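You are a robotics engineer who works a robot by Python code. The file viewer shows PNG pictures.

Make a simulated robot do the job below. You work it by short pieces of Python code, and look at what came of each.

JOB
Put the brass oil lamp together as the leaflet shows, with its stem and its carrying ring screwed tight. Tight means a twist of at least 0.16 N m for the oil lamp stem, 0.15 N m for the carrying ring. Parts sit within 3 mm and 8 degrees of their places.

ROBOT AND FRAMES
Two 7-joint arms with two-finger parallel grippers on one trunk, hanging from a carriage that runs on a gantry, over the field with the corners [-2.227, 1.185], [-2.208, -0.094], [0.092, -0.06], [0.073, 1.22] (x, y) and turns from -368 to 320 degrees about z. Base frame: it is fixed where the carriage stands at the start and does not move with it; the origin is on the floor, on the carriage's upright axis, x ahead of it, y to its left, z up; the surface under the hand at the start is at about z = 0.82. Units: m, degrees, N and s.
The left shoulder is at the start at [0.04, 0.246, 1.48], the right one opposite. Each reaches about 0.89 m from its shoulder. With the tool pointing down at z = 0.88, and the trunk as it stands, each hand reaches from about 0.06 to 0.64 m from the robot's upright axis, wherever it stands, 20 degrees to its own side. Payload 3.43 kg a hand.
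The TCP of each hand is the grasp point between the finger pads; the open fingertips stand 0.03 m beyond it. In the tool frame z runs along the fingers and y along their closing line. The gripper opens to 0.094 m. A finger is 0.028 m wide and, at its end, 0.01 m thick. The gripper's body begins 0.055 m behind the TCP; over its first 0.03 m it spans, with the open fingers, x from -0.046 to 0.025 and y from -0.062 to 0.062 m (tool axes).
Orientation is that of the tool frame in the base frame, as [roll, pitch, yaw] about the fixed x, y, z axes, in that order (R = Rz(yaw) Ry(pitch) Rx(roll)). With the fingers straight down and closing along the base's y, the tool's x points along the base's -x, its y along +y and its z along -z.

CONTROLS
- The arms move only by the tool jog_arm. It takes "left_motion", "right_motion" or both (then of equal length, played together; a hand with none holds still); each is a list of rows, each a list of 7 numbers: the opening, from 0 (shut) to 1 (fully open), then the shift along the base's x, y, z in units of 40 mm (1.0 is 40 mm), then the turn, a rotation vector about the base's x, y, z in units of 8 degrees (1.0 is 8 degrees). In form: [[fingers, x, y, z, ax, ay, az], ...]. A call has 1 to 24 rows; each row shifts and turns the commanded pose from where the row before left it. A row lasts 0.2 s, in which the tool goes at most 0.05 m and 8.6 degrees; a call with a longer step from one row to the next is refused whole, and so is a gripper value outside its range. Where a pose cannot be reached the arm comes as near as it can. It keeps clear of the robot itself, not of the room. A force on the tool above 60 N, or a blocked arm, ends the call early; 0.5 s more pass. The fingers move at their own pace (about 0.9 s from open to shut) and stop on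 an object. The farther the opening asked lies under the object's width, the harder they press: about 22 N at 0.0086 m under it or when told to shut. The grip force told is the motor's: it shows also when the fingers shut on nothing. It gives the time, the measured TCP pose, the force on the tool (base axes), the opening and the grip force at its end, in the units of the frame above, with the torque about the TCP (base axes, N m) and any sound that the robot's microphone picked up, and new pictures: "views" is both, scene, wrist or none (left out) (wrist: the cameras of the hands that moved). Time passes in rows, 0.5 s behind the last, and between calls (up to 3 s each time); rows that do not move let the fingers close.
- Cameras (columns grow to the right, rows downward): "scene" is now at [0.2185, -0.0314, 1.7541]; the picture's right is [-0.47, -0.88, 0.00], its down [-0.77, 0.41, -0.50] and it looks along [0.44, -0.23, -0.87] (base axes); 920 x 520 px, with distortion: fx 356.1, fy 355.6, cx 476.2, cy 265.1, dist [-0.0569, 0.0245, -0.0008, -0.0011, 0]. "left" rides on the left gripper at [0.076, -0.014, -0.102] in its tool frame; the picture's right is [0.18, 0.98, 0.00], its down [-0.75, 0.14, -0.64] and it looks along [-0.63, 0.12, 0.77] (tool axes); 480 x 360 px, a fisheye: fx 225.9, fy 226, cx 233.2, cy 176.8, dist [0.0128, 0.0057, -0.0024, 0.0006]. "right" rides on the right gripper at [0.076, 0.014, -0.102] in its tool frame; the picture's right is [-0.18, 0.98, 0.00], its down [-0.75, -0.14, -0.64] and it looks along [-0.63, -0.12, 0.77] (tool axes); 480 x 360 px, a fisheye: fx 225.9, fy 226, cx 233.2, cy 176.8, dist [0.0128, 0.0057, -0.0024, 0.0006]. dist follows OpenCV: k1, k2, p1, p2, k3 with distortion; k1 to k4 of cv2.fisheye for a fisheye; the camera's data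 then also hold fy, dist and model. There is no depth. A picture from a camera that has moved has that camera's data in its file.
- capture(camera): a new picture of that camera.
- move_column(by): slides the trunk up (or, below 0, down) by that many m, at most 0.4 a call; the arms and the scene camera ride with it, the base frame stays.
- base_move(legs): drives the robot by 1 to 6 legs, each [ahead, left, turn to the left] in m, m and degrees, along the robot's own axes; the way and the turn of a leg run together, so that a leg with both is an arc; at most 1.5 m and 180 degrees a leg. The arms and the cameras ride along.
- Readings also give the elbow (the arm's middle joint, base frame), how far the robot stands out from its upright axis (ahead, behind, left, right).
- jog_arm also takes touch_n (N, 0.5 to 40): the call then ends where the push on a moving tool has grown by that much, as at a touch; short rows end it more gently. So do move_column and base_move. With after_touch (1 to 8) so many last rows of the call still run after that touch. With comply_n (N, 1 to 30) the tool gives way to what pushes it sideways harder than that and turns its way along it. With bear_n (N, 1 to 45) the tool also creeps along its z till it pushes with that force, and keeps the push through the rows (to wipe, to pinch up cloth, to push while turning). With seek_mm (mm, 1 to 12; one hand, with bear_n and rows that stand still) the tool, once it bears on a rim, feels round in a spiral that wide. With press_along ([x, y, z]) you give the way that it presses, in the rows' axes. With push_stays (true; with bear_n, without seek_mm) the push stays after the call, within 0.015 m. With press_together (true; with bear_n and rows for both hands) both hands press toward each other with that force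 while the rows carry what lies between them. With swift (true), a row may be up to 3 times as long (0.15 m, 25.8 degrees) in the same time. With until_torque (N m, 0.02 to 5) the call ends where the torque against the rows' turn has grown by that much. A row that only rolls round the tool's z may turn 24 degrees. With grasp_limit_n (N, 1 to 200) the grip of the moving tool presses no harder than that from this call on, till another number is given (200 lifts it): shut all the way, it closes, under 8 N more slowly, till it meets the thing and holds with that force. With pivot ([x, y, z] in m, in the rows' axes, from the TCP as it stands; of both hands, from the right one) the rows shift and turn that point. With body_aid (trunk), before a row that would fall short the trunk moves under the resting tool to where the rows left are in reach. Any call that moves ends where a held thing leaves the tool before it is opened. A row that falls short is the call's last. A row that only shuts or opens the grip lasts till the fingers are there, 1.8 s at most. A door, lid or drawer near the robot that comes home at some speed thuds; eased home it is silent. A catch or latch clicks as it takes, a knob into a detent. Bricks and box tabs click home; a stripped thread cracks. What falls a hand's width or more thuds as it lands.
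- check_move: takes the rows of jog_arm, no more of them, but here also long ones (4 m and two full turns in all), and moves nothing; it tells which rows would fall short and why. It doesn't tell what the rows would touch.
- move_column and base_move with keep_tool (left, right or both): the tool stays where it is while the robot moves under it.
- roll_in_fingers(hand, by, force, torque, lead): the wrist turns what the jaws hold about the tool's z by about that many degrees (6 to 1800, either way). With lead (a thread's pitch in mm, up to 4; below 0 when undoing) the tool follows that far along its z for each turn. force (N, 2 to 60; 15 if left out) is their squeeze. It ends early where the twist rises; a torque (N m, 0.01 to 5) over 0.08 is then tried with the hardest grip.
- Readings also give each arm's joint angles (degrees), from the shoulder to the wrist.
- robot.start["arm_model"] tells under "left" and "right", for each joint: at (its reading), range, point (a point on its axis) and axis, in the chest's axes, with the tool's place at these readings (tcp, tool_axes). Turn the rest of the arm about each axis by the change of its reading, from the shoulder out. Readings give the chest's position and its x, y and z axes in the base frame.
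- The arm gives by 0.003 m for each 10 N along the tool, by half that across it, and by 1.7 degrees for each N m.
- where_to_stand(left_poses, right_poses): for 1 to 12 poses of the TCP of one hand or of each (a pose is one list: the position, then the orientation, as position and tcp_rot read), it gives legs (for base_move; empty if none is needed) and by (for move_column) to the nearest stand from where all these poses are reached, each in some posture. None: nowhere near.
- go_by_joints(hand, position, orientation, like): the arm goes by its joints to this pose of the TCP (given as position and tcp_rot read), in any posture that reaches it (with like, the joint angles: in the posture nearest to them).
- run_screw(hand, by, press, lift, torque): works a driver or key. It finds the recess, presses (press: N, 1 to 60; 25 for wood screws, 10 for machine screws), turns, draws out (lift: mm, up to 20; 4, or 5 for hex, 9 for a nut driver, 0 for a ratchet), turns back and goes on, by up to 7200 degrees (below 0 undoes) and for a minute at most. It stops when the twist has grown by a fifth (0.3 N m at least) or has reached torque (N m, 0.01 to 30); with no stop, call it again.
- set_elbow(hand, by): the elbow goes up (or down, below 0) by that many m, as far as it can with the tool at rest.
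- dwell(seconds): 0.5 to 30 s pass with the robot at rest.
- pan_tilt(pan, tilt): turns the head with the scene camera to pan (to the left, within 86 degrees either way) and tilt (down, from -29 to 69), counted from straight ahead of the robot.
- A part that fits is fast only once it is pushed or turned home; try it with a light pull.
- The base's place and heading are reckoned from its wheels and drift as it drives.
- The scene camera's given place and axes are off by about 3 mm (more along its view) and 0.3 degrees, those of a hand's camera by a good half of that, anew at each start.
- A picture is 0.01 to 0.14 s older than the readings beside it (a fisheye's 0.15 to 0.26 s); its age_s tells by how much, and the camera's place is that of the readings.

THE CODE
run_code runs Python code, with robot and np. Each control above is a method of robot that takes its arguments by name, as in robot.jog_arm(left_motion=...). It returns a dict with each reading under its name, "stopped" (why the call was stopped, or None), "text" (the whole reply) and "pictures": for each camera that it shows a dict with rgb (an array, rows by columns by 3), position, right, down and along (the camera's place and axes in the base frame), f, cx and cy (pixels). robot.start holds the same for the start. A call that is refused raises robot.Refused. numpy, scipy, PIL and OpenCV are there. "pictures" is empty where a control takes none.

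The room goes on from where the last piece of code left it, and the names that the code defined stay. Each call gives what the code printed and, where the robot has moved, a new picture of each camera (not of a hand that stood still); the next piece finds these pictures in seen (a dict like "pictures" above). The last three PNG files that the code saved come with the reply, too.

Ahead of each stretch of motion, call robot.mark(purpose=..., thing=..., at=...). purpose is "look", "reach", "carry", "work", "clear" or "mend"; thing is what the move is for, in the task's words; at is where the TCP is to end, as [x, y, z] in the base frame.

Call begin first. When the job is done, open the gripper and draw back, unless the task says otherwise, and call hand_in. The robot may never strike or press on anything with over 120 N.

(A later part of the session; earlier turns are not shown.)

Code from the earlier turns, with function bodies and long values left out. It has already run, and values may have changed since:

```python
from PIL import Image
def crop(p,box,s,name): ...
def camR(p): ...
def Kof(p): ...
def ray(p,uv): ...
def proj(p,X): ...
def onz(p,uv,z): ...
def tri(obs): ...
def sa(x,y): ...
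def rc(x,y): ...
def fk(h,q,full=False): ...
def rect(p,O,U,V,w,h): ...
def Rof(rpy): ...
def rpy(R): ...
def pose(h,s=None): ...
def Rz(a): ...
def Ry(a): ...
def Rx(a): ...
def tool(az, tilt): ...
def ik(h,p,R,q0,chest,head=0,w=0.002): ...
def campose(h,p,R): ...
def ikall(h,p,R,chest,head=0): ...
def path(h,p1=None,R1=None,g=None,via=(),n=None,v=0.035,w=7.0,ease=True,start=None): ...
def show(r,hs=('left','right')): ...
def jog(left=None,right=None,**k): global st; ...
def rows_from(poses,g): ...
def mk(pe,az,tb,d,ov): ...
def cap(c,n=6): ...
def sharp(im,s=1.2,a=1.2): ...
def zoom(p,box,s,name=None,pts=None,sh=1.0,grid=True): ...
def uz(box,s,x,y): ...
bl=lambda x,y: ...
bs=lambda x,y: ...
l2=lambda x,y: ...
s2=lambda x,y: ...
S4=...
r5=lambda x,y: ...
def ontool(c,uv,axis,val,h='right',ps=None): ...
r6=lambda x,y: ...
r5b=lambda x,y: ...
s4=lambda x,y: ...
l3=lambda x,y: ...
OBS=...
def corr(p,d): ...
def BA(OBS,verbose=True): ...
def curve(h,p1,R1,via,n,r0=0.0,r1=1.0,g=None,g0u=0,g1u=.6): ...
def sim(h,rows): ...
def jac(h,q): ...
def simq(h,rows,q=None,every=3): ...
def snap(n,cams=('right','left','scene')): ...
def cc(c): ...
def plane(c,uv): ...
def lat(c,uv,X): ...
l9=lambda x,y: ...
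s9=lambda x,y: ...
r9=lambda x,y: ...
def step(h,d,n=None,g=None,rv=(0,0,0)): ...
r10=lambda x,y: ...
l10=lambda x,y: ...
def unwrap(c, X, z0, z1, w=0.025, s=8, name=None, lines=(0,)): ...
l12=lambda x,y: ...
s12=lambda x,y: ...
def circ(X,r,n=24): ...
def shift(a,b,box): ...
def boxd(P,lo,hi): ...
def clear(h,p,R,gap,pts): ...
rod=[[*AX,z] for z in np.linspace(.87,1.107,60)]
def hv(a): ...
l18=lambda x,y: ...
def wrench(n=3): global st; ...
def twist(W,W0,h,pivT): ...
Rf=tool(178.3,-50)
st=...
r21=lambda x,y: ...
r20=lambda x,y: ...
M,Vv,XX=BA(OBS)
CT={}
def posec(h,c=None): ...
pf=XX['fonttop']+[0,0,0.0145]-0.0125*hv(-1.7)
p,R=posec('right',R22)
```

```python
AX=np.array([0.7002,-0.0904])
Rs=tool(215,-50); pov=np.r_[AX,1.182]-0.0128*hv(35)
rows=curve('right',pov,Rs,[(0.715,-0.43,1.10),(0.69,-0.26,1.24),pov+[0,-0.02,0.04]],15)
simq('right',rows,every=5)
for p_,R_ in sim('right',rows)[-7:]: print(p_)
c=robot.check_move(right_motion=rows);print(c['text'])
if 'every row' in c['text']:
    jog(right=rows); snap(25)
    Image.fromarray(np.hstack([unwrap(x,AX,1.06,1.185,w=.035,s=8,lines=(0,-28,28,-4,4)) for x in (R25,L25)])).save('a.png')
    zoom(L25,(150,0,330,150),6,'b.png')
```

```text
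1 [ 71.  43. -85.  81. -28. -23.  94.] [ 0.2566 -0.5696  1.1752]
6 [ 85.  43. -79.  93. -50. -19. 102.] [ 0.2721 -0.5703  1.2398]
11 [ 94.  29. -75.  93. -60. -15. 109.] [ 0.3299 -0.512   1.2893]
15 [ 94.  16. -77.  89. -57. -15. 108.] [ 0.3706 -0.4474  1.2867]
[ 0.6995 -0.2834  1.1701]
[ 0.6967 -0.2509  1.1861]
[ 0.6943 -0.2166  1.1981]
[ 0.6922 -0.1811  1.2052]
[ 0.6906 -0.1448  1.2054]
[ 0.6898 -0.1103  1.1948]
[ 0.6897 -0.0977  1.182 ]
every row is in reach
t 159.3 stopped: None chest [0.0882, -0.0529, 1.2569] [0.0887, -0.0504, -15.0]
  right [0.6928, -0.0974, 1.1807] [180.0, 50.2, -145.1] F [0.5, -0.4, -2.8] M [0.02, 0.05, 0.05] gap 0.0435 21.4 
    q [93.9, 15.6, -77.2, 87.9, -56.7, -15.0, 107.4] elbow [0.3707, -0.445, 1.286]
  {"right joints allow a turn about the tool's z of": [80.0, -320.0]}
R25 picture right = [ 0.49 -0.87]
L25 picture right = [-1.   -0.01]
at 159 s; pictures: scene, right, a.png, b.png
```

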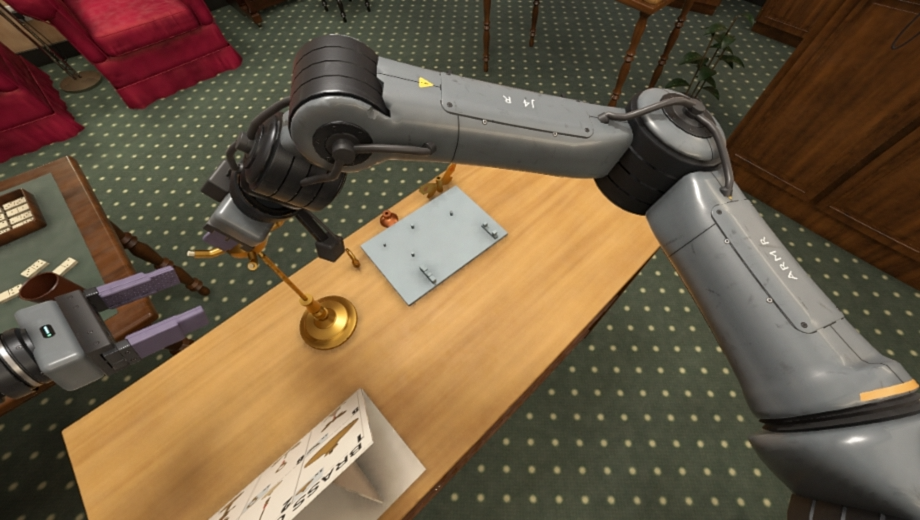

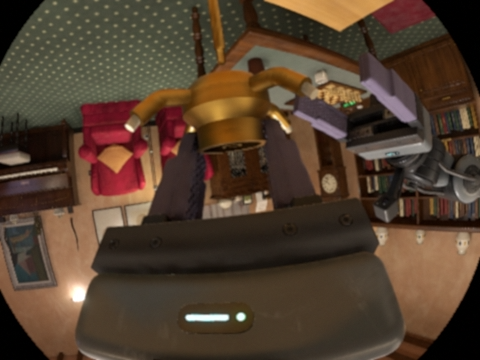

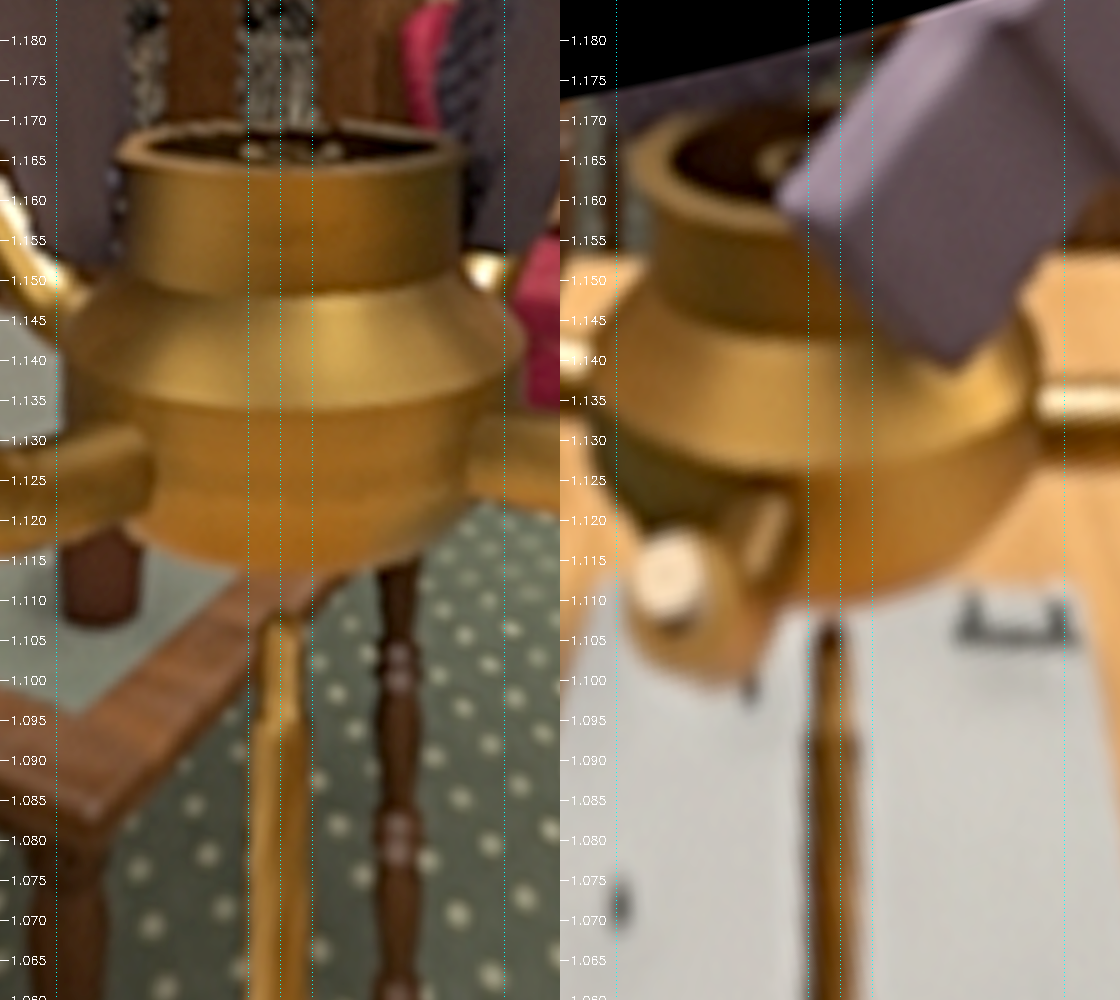

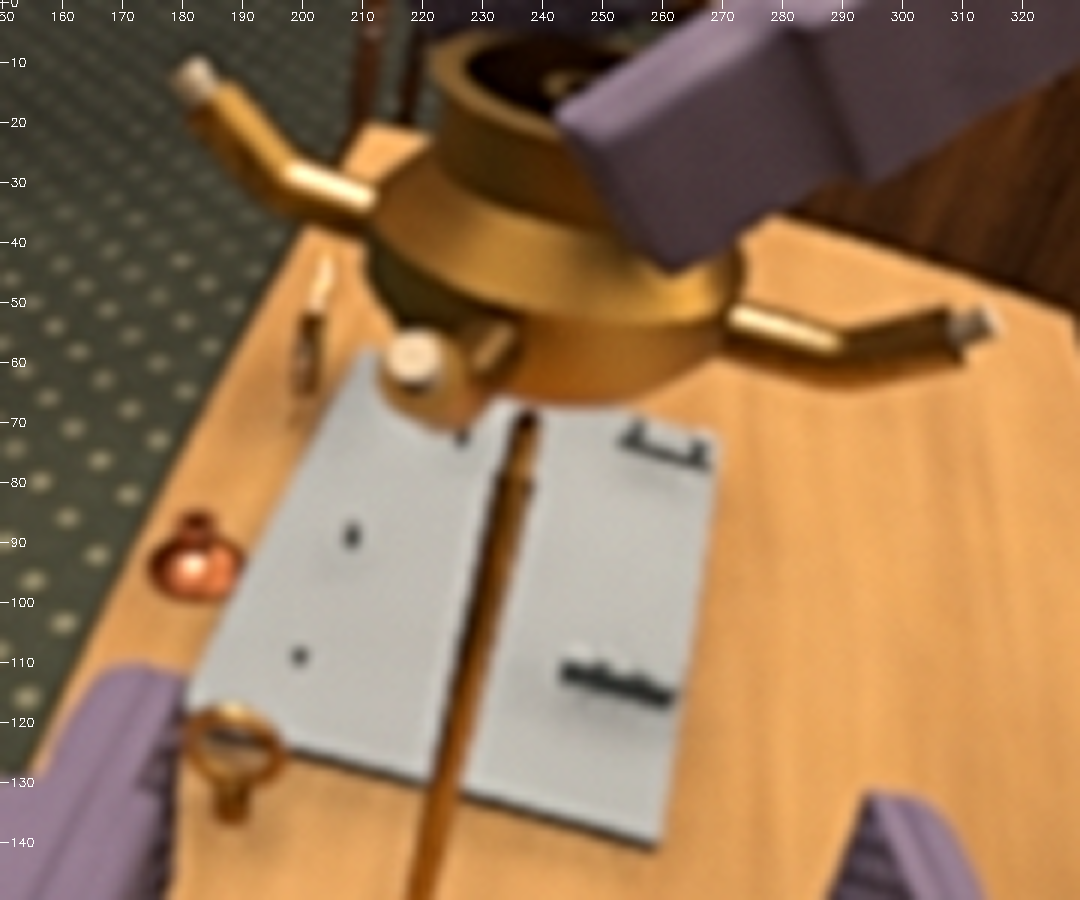

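```python
jog(right=step('right',(-0.0023,0.0005,-0.009),2)); snap(26)
Image.fromarray(np.hstack([unwrap(x,AX,1.06,1.175,w=.035,s=8,lines=(0,-28,28,-4,4)) for x in (R26,L26)])).save('a.png')
```

```text
t 160.1 stopped: None chest [0.0882, -0.0528, 1.2569] [0.0887, -0.0504, -15.0]
  right [0.689, -0.0971, 1.172] [179.9, 50.1, -145.1] F [-0.1, -0.4, -2.0] M [0.0, 0.0, -0.01] gap 0.0435 21.6 
    q [93.1, 15.9, -77.4, 89.2, -56.4, -15.9, 107.7] elbow [0.3709, -0.446, 1.2825]
  {"right joints allow a turn about the tool's z of": [80.0, -320.0]}
R26 picture right = [ 0.48 -0.88]
L26 picture right = [-1.   -0.01]
at 160 s; pictures: scene, right, a.png
```

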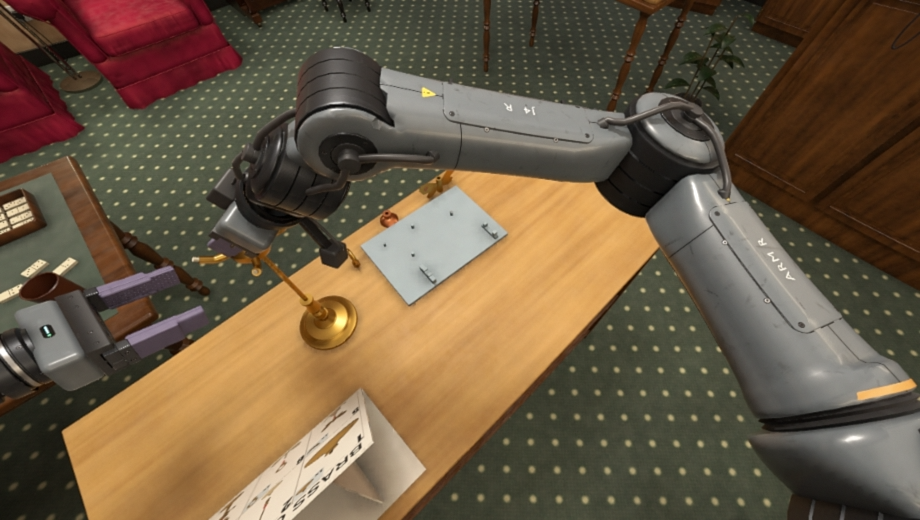

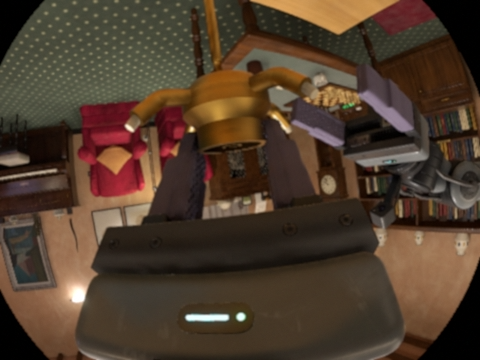

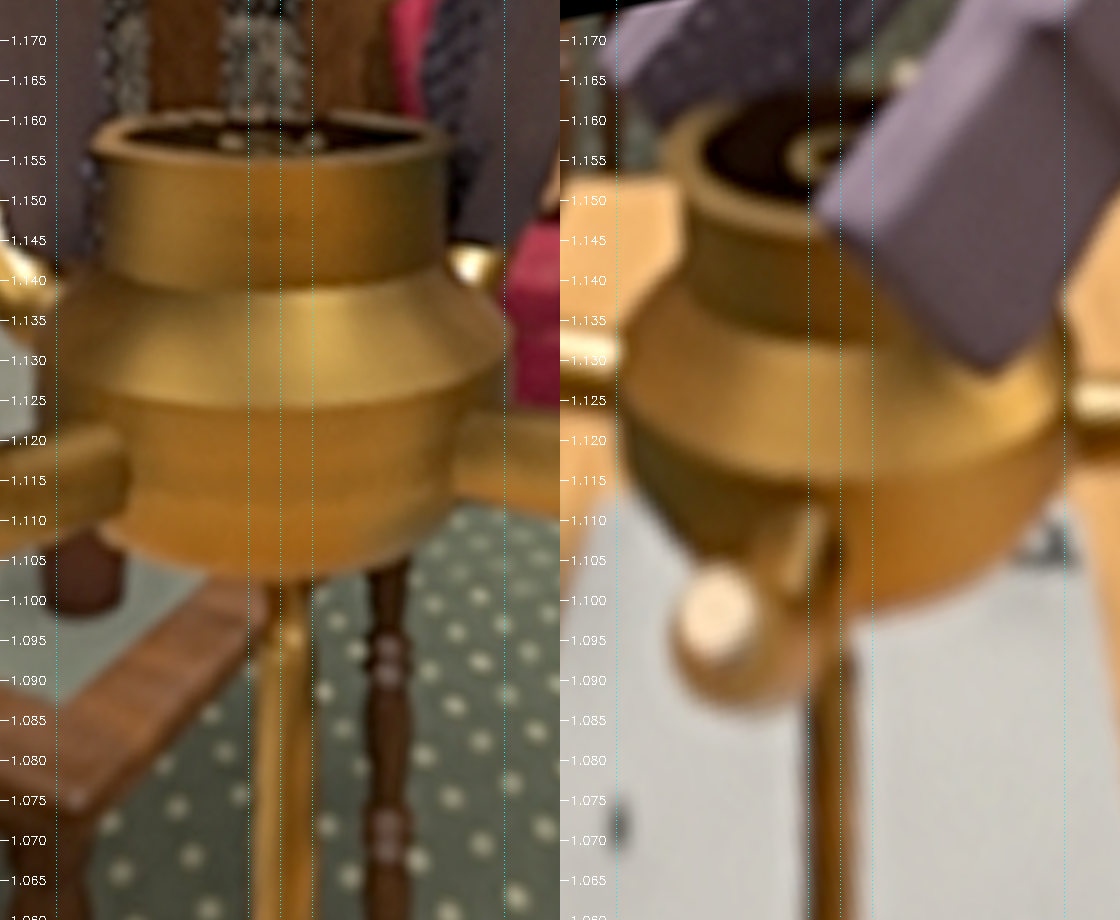

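```python
jog(right=step('right',(0.0017,-0.0007,-0.001),2)+step('right',(0,0,-0.008),6),touch_n=2.5); snap(27)
Image.fromarray(np.hstack([unwrap(x,AX,1.05,1.165,w=.035,s=8,lines=(0,-28,28,-4,4)) for x in (R27,L27)])).save('a.png')
```

```text
t 162.2 stopped: None chest [0.0883, -0.0528, 1.2569] [0.0887, -0.0504, -15.0]
  right [0.6899, -0.0989, 1.1644] [179.9, 50.1, -145.1] F [-0.2, -1.0, -2.3] M [0.02, 0.03, 0.0] gap 0.0435 22.4 
    q [92.1, 16.3, -77.8, 89.5, -55.6, -16.4, 107.0] elbow [0.3708, -0.4508, 1.2748]
  {"right joints allow a turn about the tool's z of": [90.0, -320.0]}
R27 picture right = [ 0.49 -0.87]
L27 picture right = [-1.   -0.01]
at 162 s; pictures: scene, right, a.png
```

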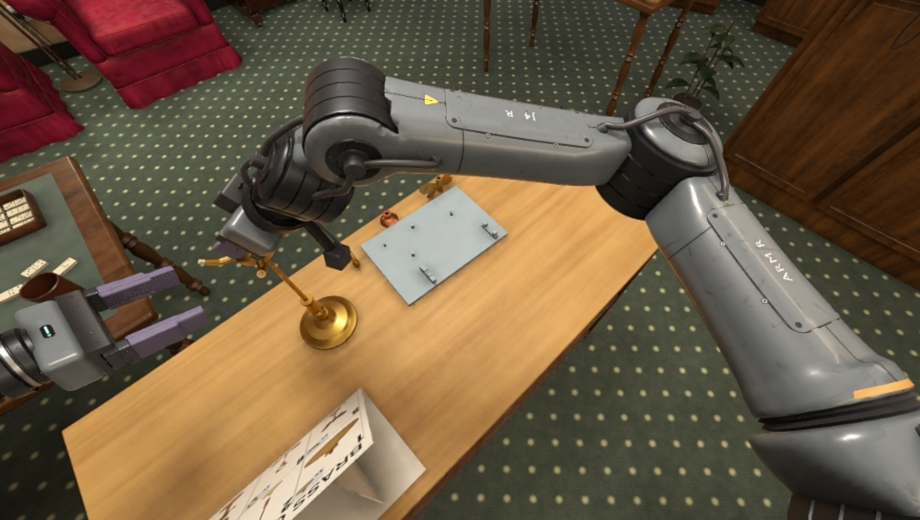

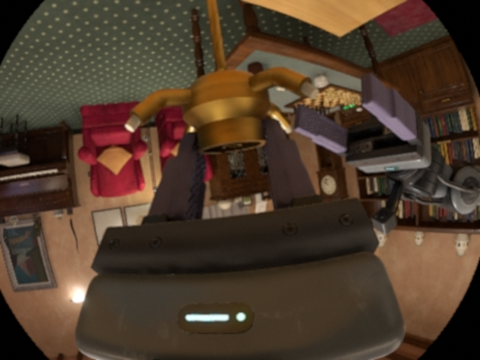

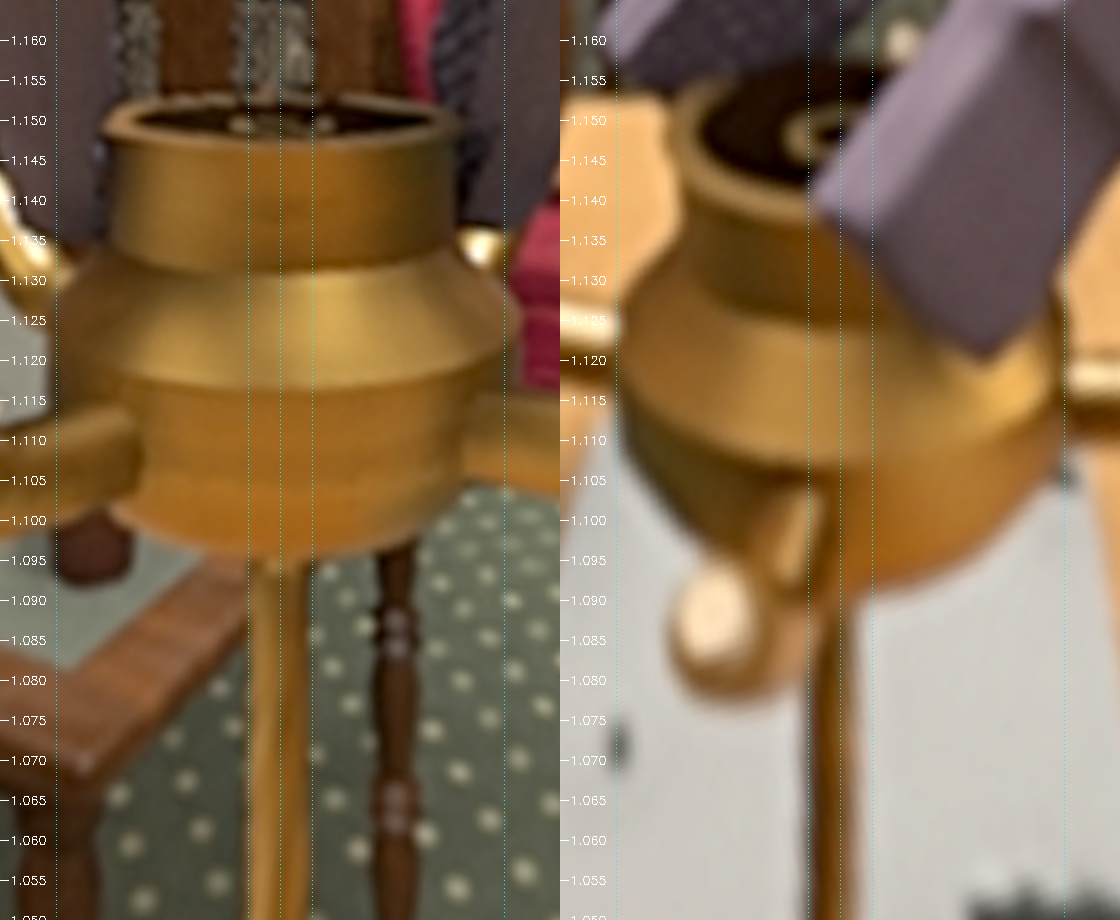

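```python
jog(right=step('right',(0.001,0.001,-0.002),2)+step('right',(0,0,-0.010),6)+step('right',(0,0,-0.04),10),touch_n=3); snap(28)
z=st['right_position'][2]
Image.fromarray(np.hstack([unwrap(x,AX,z-.105,z+.01,w=.035,s=8,lines=(0,-28,28,-4,4)) for x in (R28,L28)])).save('a.png')
print('foot',shift(L25,L28,(180,165,242,203)))
```

```text
t 166.1 stopped: None chest [0.088, -0.0527, 1.2599] [0.0887, -0.0504, -15.0]
  right [0.6903, -0.0987, 1.1117] [179.9, 50.1, -145.1] F [0.2, -0.5, -2.4] M [-0.02, 0.05, -0.01] gap 0.0435 22.0 
    q [87.2, 17.0, -81.2, 90.2, -49.6, -19.5, 103.5] elbow [0.3686, -0.4523, 1.2487]
  {"right joints allow a turn about the tool's z of": [110.0, -320.0]}
R28 picture right = [ 0.48 -0.88]
L28 picture right = [-1.   -0.01]
foot (array([-0.06,  0.04]), 0.996)
at 166 s; pictures: scene, right, a.png
```

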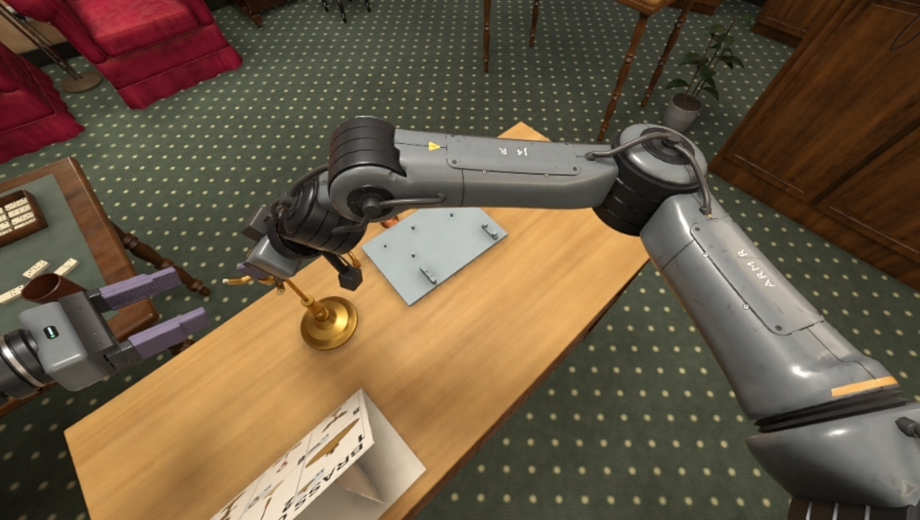

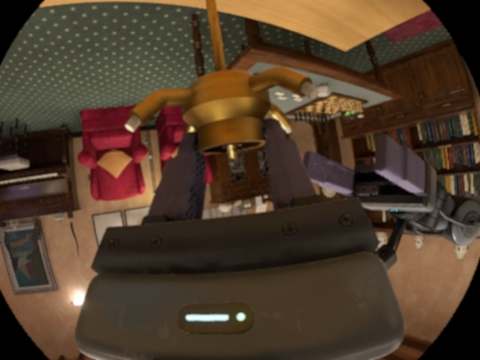

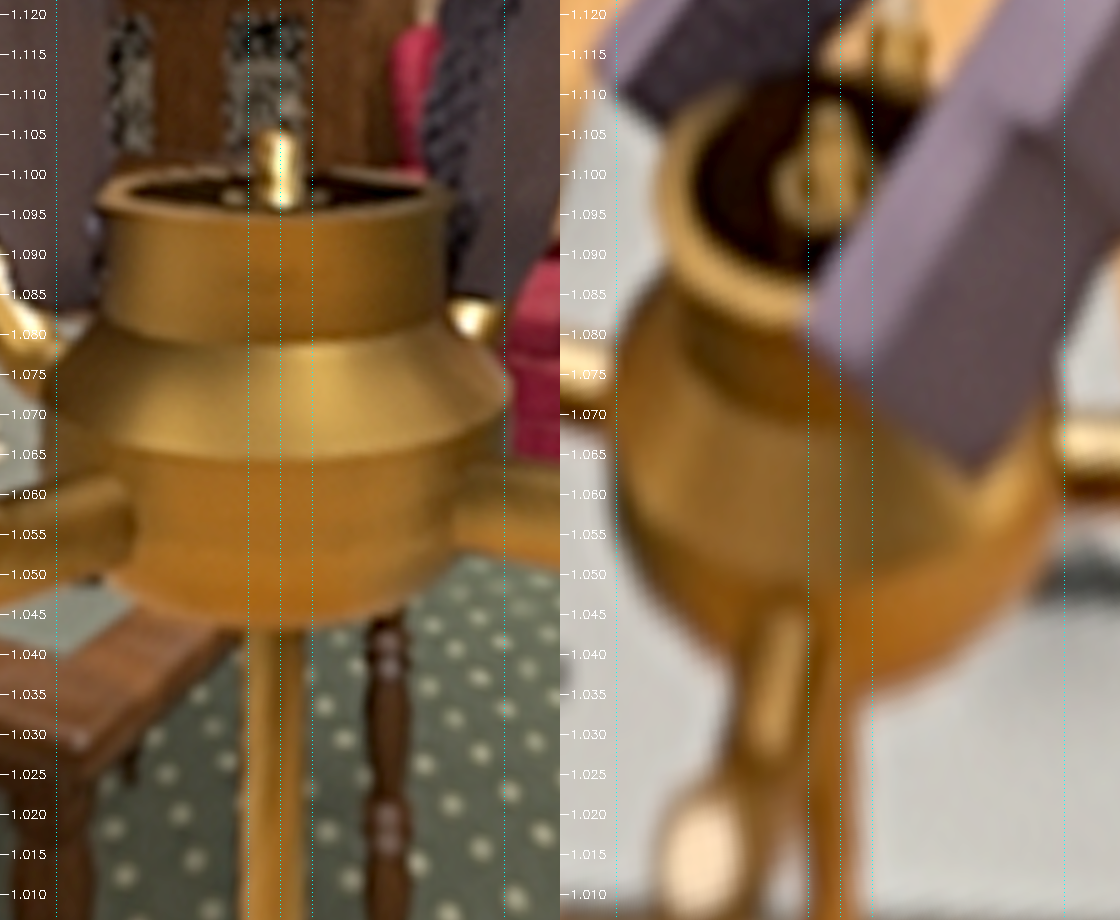

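```python
jog(right=step('right',(0,0,-0.102),12)+step('right',(0,0,-0.012),8),touch_n=5); snap(29)
z=st['right_position'][2]
Image.fromarray(np.hstack([unwrap(x,AX,z-.105,z+.01,w=.035,s=8,lines=(0,-28,28,-4,4)) for x in (R29,L29)])).save('a.png')
```

```text
t 172.3 stopped: stopped in row 20 (right hand): the force on the tool changed by as much as was asked; the commanded pose now lies on the row's line, as far along as the tool got chest [0.0883, -0.0527, 1.2599] [0.0887, -0.0504, -15.0]
  right [0.6911, -0.0982, 1.0029] [-180.0, 50.4, -145.0] F [-0.3, -0.4, 1.2] M [0.03, 0.01, 0.02] gap 0.0435 22.4 
    q [77.2, 17.6, -87.5, 88.0, -36.3, -23.2, 93.3] elbow [0.3575, -0.4537, 1.1881]
  {"right joints allow a turn about the tool's z of": [140.0, -310.0], 'stopped in row 20 (right hand)': "the force on the tool changed by as much as was asked; the commanded pose now lies on the row's line, as far along as the tool got"}
R29 picture right = [ 0.49 -0.87]
L29 picture right = [-1. -0.]
at 172 s; pictures: scene, right, a.png
```

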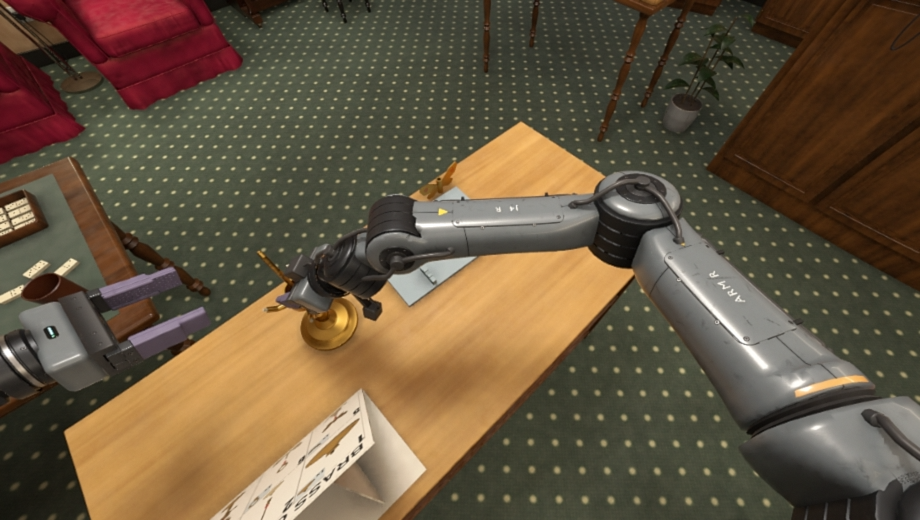

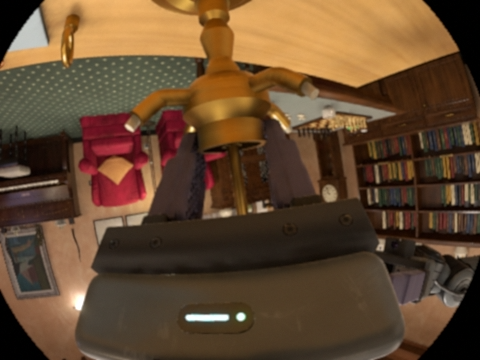

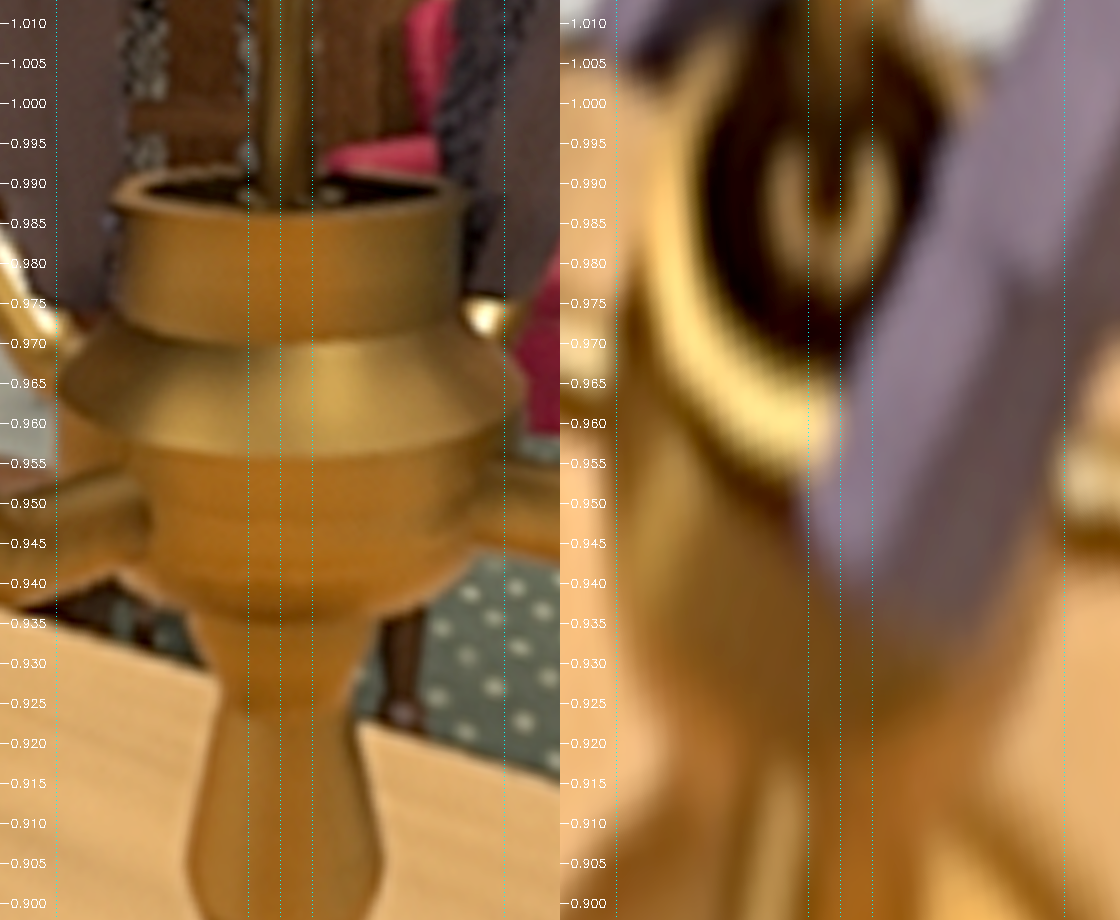

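```python
robot.mark(purpose='clear',thing='oil lamp font',at=[0.65,-0.15,1.03])
jog(right=step('right',(0,0,0),2,g=0.68))
azl=6; Rl_=tool(180+azl,-50); plid=XX['lidtop']+[0,0,0.0198]-0.0135*hv(azl)
pr,_=pose('right')
rows=curve('right',plid+[-0.018,-0.002,0.03],Rl_,[pr+0.11*hv(215)+[0,0,0.07],(0.68,-0.34,1.0)],14,r0=.2,g=0.4,g0u=.4,g1u=.8)
for p_,R_ in sim('right',rows)[:8]: print(p_,clear('right',p_,R_,.064,rod))
simq('right',rows,every=5)
c=robot.check_move(right_motion=rows+step('right',(0.018,0.002,-0.03),2,g=.4));print(c['text'])
if 'every row' in c['text']:
    robot.mark(purpose='reach',thing='oil lamp lid',at=list(map(float,plid)))
    jog(right=rows); snap(30)
    unwrap(R30,XX['lidtop'],.81,.885,w=.045,s=10,name='a.png',lines=(0,-10,10))
    zoom(R30,(20,30,280,190),5,'b.png')
```

```text
t 173.2 stopped: None chest [0.0882, -0.0527, 1.2599] [0.0887, -0.0504, -15.0]
  right [0.6907, -0.0978, 1.0027] [-179.8, 49.9, -144.8] F [-1.1, -0.7, 0.9] M [-0.01, 0.0, -0.02] gap 0.0645 0.1 
    q [77.4, 17.3, -87.5, 87.8, -37.0, -23.2, 93.6] elbow [0.36, -0.455, 1.1864]
  {'left_mean force': [0.06, 0.29, -0.18], 'right_mean force': [0.4, 0.47, -0.12], "right joints allow a turn about the tool's z of": [140.0, -310.0]}
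[ 0.6808 -0.1058  1.0103] [0.037 0.141 0.031]
[ 0.6643 -0.1269  1.0227] [0.063 0.166 0.03 ]
[ 0.6544 -0.1538  1.0294] [0.086 0.19  0.042]
[ 0.6521 -0.1833  1.0298] [0.107 0.209 0.06 ]
[ 0.6563 -0.2121  1.025 ] [0.127 0.225 0.079]
[ 0.6652 -0.239   1.0165] [0.137 0.236 0.1  ]
[ 0.6776 -0.2635  1.0052] [0.147 0.244 0.122]
[ 0.6926 -0.2852  0.9918] [0.157 0.249 0.141]
1 [ 78.  20. -87.  91. -38. -24.  95.] [ 0.3546 -0.4642  1.1916]
6 [ 77.  37. -85. 101. -38. -22.  95.] [ 0.2907 -0.5473  1.1991]
11 [ 72.  32. -88.  77. -28. -20.  90.] [ 0.3062 -0.522   1.169 ]
14 [ 70.  20. -89.  55. -23. -17.  88.] [ 0.3415 -0.4627  1.1476]
every row is in reach
t 176.6 stopped: None chest [0.0882, -0.0528, 1.2602] [0.0887, -0.0504, -15.0]
  right [0.8042, -0.3475, 0.8972] [179.7, 50.0, -174.1] F [0.3, 0.3, -0.2] M [-0.01, 0.02, 0.0] gap 0.0391 0.1 
    q [69.9, 19.9, -88.2, 54.7, -23.1, -16.8, 88.1] elbow [0.3379, -0.4638, 1.1465]
  {"right joints allow a turn about the tool's z of": [200.0, -310.0]}
R30 picture right = [ 0.02 -1.  ]
at 177 s; pictures: scene, right, a.png, b.png
```

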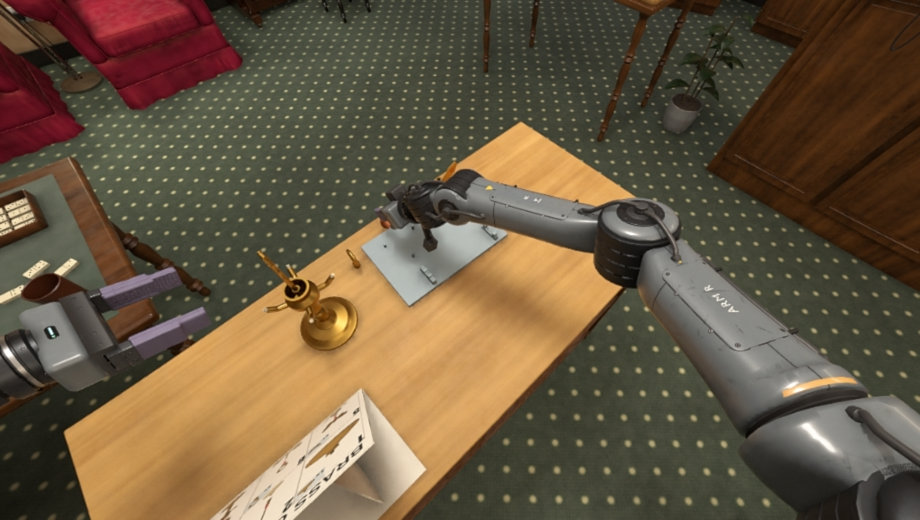

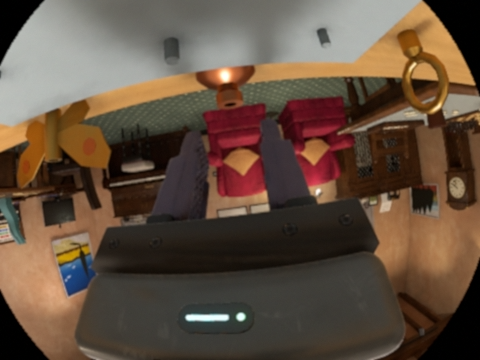

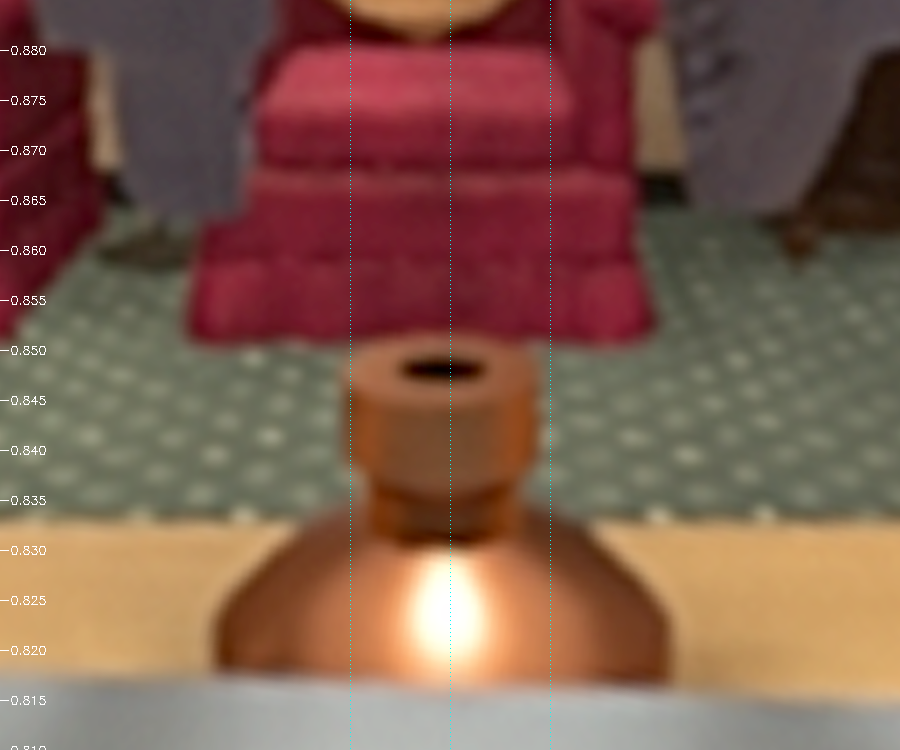

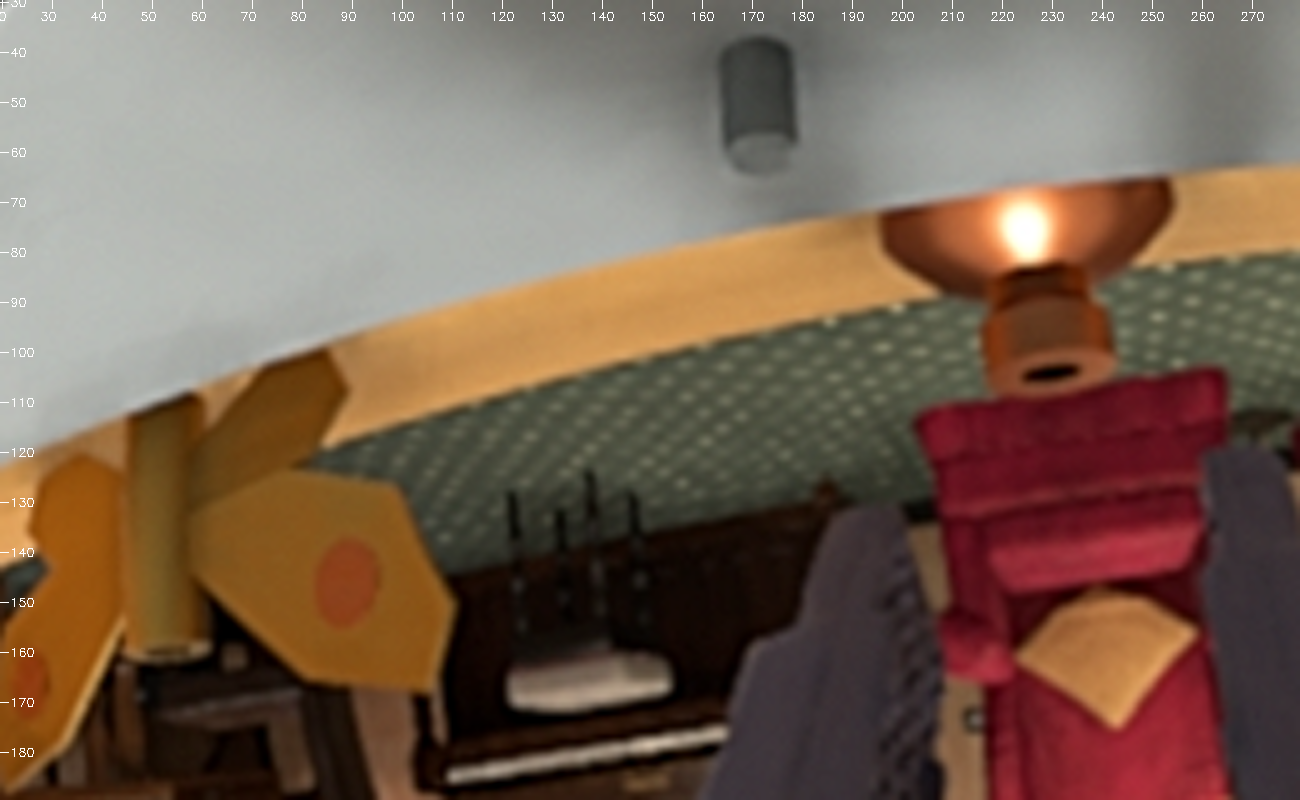

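```python
pr,_=pose('right')
jog(right=path('right',pr+[0.018,0.0026,-0.033],g=0.33,via=[pr+[0.013,0.002,-0.012]],v=0.012))
snap(31,('right',))
ims=[unwrap(R31,XX['lidtop'],.815,.875,w=.035,s=8,lines=(0,-10,10))]
if np.linalg.norm(st['right_wrist_force'])<2.5:
    jog(right=step('right',(0,0,0),2,g=0)); snap(32,('right',)); Plid=pose('right')
    ims.append(unwrap(R32,XX['lidtop'],.815,.875,w=.035,s=8,lines=(0,-10,10)))
Image.fromarray(np.hstack(ims)).save('a.png')
```

```text
t 178.0 stopped: None chest [0.0882, -0.0528, 1.2602] [0.0887, -0.0504, -15.0]
  right [0.8233, -0.345, 0.8635] [179.6, 50.0, -174.6] F [-0.6, -0.3, -0.1] M [-0.02, -0.01, 0.02] gap 0.031 0.2 
    q [67.6, 12.3, -88.7, 40.4, -19.8, -11.2, 84.9] elbow [0.3549, -0.4208, 1.1339]
  {"right joints allow a turn about the tool's z of": [220.0, -310.0]}
R31 picture right = [ 0. -1.]
t 179.0 stopped: None chest [0.0882, -0.0527, 1.2602] [0.0887, -0.0504, -15.0]
  right [0.8216, -0.3447, 0.8647] [179.6, 50.0, -174.5] F [-0.4, -0.1, -0.3] M [-0.02, 0.0, -0.01] gap 0.0187 22.2 
    q [67.7, 12.4, -88.7, 40.6, -19.9, -11.4, 85.0] elbow [0.3546, -0.4247, 1.1272]
  {'left_mean force': [-0.24, 0.09, -0.22], 'right_mean force': [-0.07, 0.35, 0.03], "right joints allow a turn about the tool's z of": [220.0, -310.0]}
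R32 picture right = [-0. -1.]
at 179 s; pictures: scene, right, a.png
```

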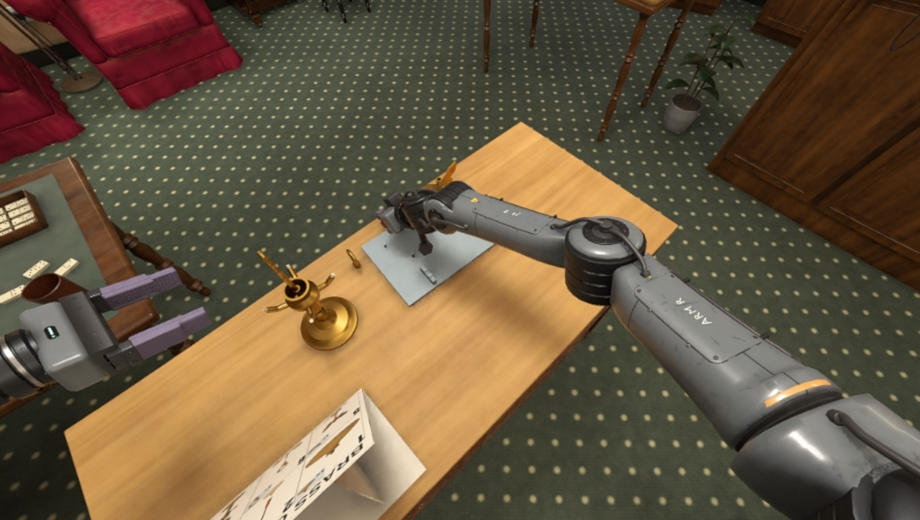

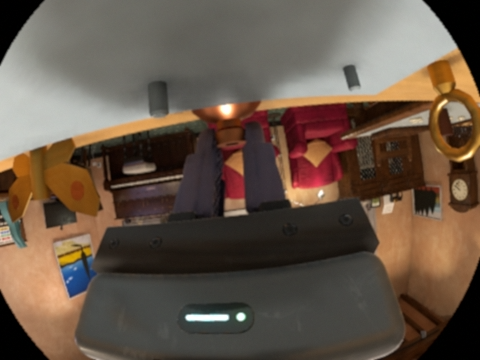

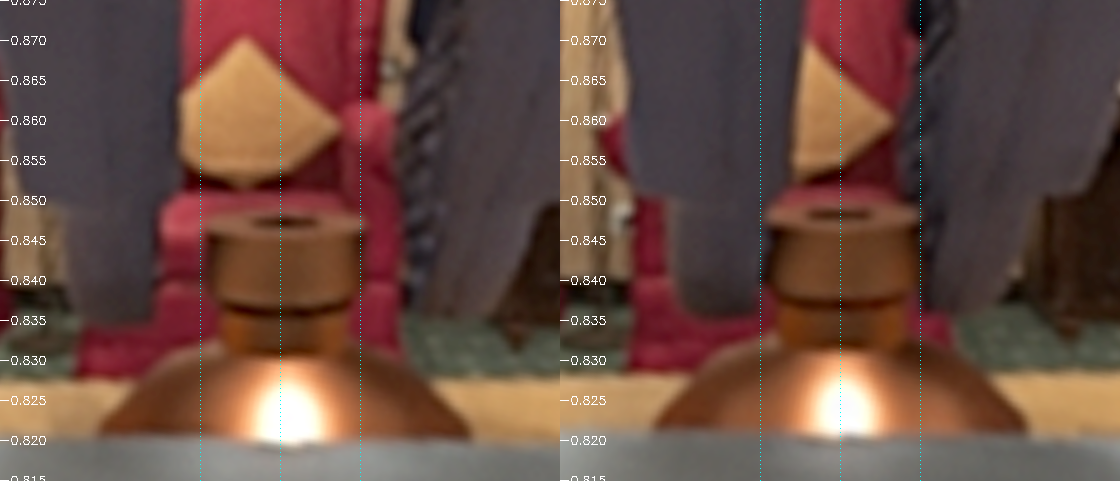

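```python
AX=np.array([0.7008,-0.0905])
pov=np.r_[AX,1.172]-0.0138*hv(35); pr,_=pose('right')
rows=curve('right',pov,Rs,[pr+[0,0,0.2],(0.72,-0.28,1.20),pov+[0,-0.01,0.04]],15,r0=.1)+step('right',(0,0,-0.013),3)
for p_,R_ in sim('right',rows)[::2]: print(p_)
c=robot.check_move(right_motion=rows);print(c['text'])
if 'every row' in c['text']:
    robot.mark(purpose='carry',thing='oil lamp lid',at=[0.690,-0.098,1.031])
    jog(right=rows); snap(33)
    Image.fromarray(np.hstack([unwrap(x,AX,1.07,1.16,w=.03,s=10,lines=(0,-23,23,-4,4)) for x in (R33,L33)])).save('a.png')
```

```text
[ 0.8213 -0.3445  0.8823]
[ 0.8144 -0.3392  0.9523]
[ 0.799  -0.3249  1.0196]
[ 0.7767 -0.2991  1.0813]
[ 0.7503 -0.26    1.1336]
[ 0.7232 -0.2075  1.1718]
[ 0.6997 -0.1438  1.1894]
[ 0.6895 -0.0984  1.172 ]
[ 0.6895 -0.0984  1.1633]
every row is in reach
t 183.0 stopped: None chest [0.0889, -0.053, 1.2633] [0.0887, -0.0504, -15.0]
  right [0.6918, -0.0985, 1.1574] [-179.5, 50.2, -144.5] F [-0.1, 0.1, -0.1] M [0.01, 0.01, -0.04] gap 0.0187 21.5 
    q [89.9, 16.3, -77.2, 89.4, -55.1, -17.9, 104.9] elbow [0.3702, -0.4494, 1.2706]
  {"right joints allow a turn about the tool's z of": [90.0, -320.0]}
R33 picture right = [ 0.5  -0.87]
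L33 picture right = [-1.   -0.01]
at 183 s; pictures: scene, right, a.png
```

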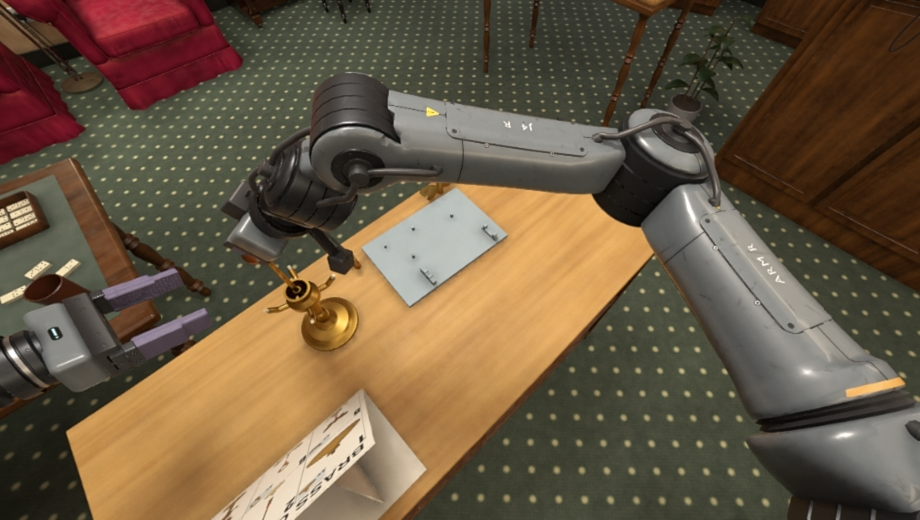

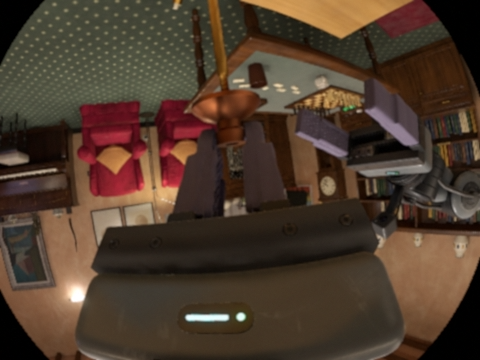

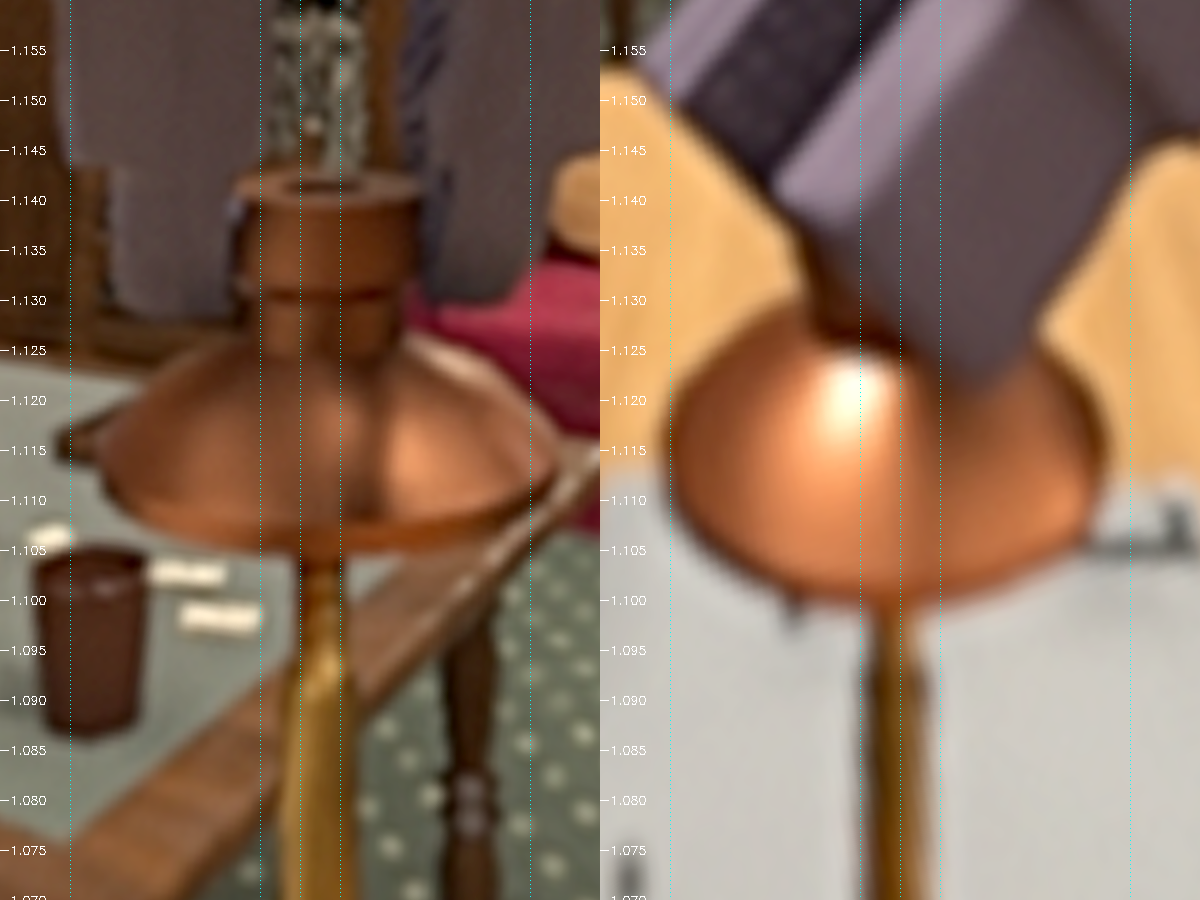

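```python
jog(right=step('right',(-0.0008,0.0002,-0.002),1)+step('right',(0,0,-0.03),14)+step('right',(0,0,-0.02),5),touch_n=3)
if st['stopped'] is None:
    dz=1.0315-st['right_position'][2]
    jog(right=step('right',(0,0,dz+0.006),9)+step('right',(0,0,-0.012),8),touch_n=4)
snap(34); z=st['right_position'][2]
Image.fromarray(np.hstack([unwrap(x,AX,z-.085,z+.005,w=.03,s=10,lines=(0,-23,23,-4,4)) for x in (R34,L34)])).save('a.png')
```

```text
t 187.5 stopped: None chest [0.0877, -0.0526, 1.2592] [0.0887, -0.0504, -15.0]
  right [0.6903, -0.0984, 1.1055] [-179.5, 50.2, -144.5] F [0.7, 0.1, -1.1] M [0.0, 0.02, -0.02] gap 0.0187 21.8 
    q [85.9, 17.2, -80.6, 90.4, -49.6, -20.5, 102.2] elbow [0.3659, -0.4551, 1.2412]
  {"right joints allow a turn about the tool's z of": [120.0, -320.0]}
t 191.8 stopped: stopped in row 15 (right hand): the force on the tool changed by as much as was asked; the commanded pose now lies on the row's line, as far along as the tool got chest [0.0884, -0.052, 1.2578] [0.0887, -0.0504, -15.0]
  right [0.6902, -0.0986, 1.0322] [-179.8, 50.5, -144.8] F [1.6, 2.0, -0.1] M [0.03, -0.01, -0.01] gap 0.0187 21.8 
    q [79.6, 17.9, -85.3, 89.5, -40.4, -22.8, 96.0] elbow [0.3604, -0.4551, 1.2005]
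  {"right joints allow a turn about the tool's z of": [140.0, -310.0], 'stopped in row 15 (right hand)': "the force on the tool changed by as much as was asked; the commanded pose now lies on the row's line, as far along as the tool got"}
R34 picture right = [ 0.49 -0.87]
L34 picture right = [-1.   -0.01]
at 192 s; pictures: scene, right, a.png
```

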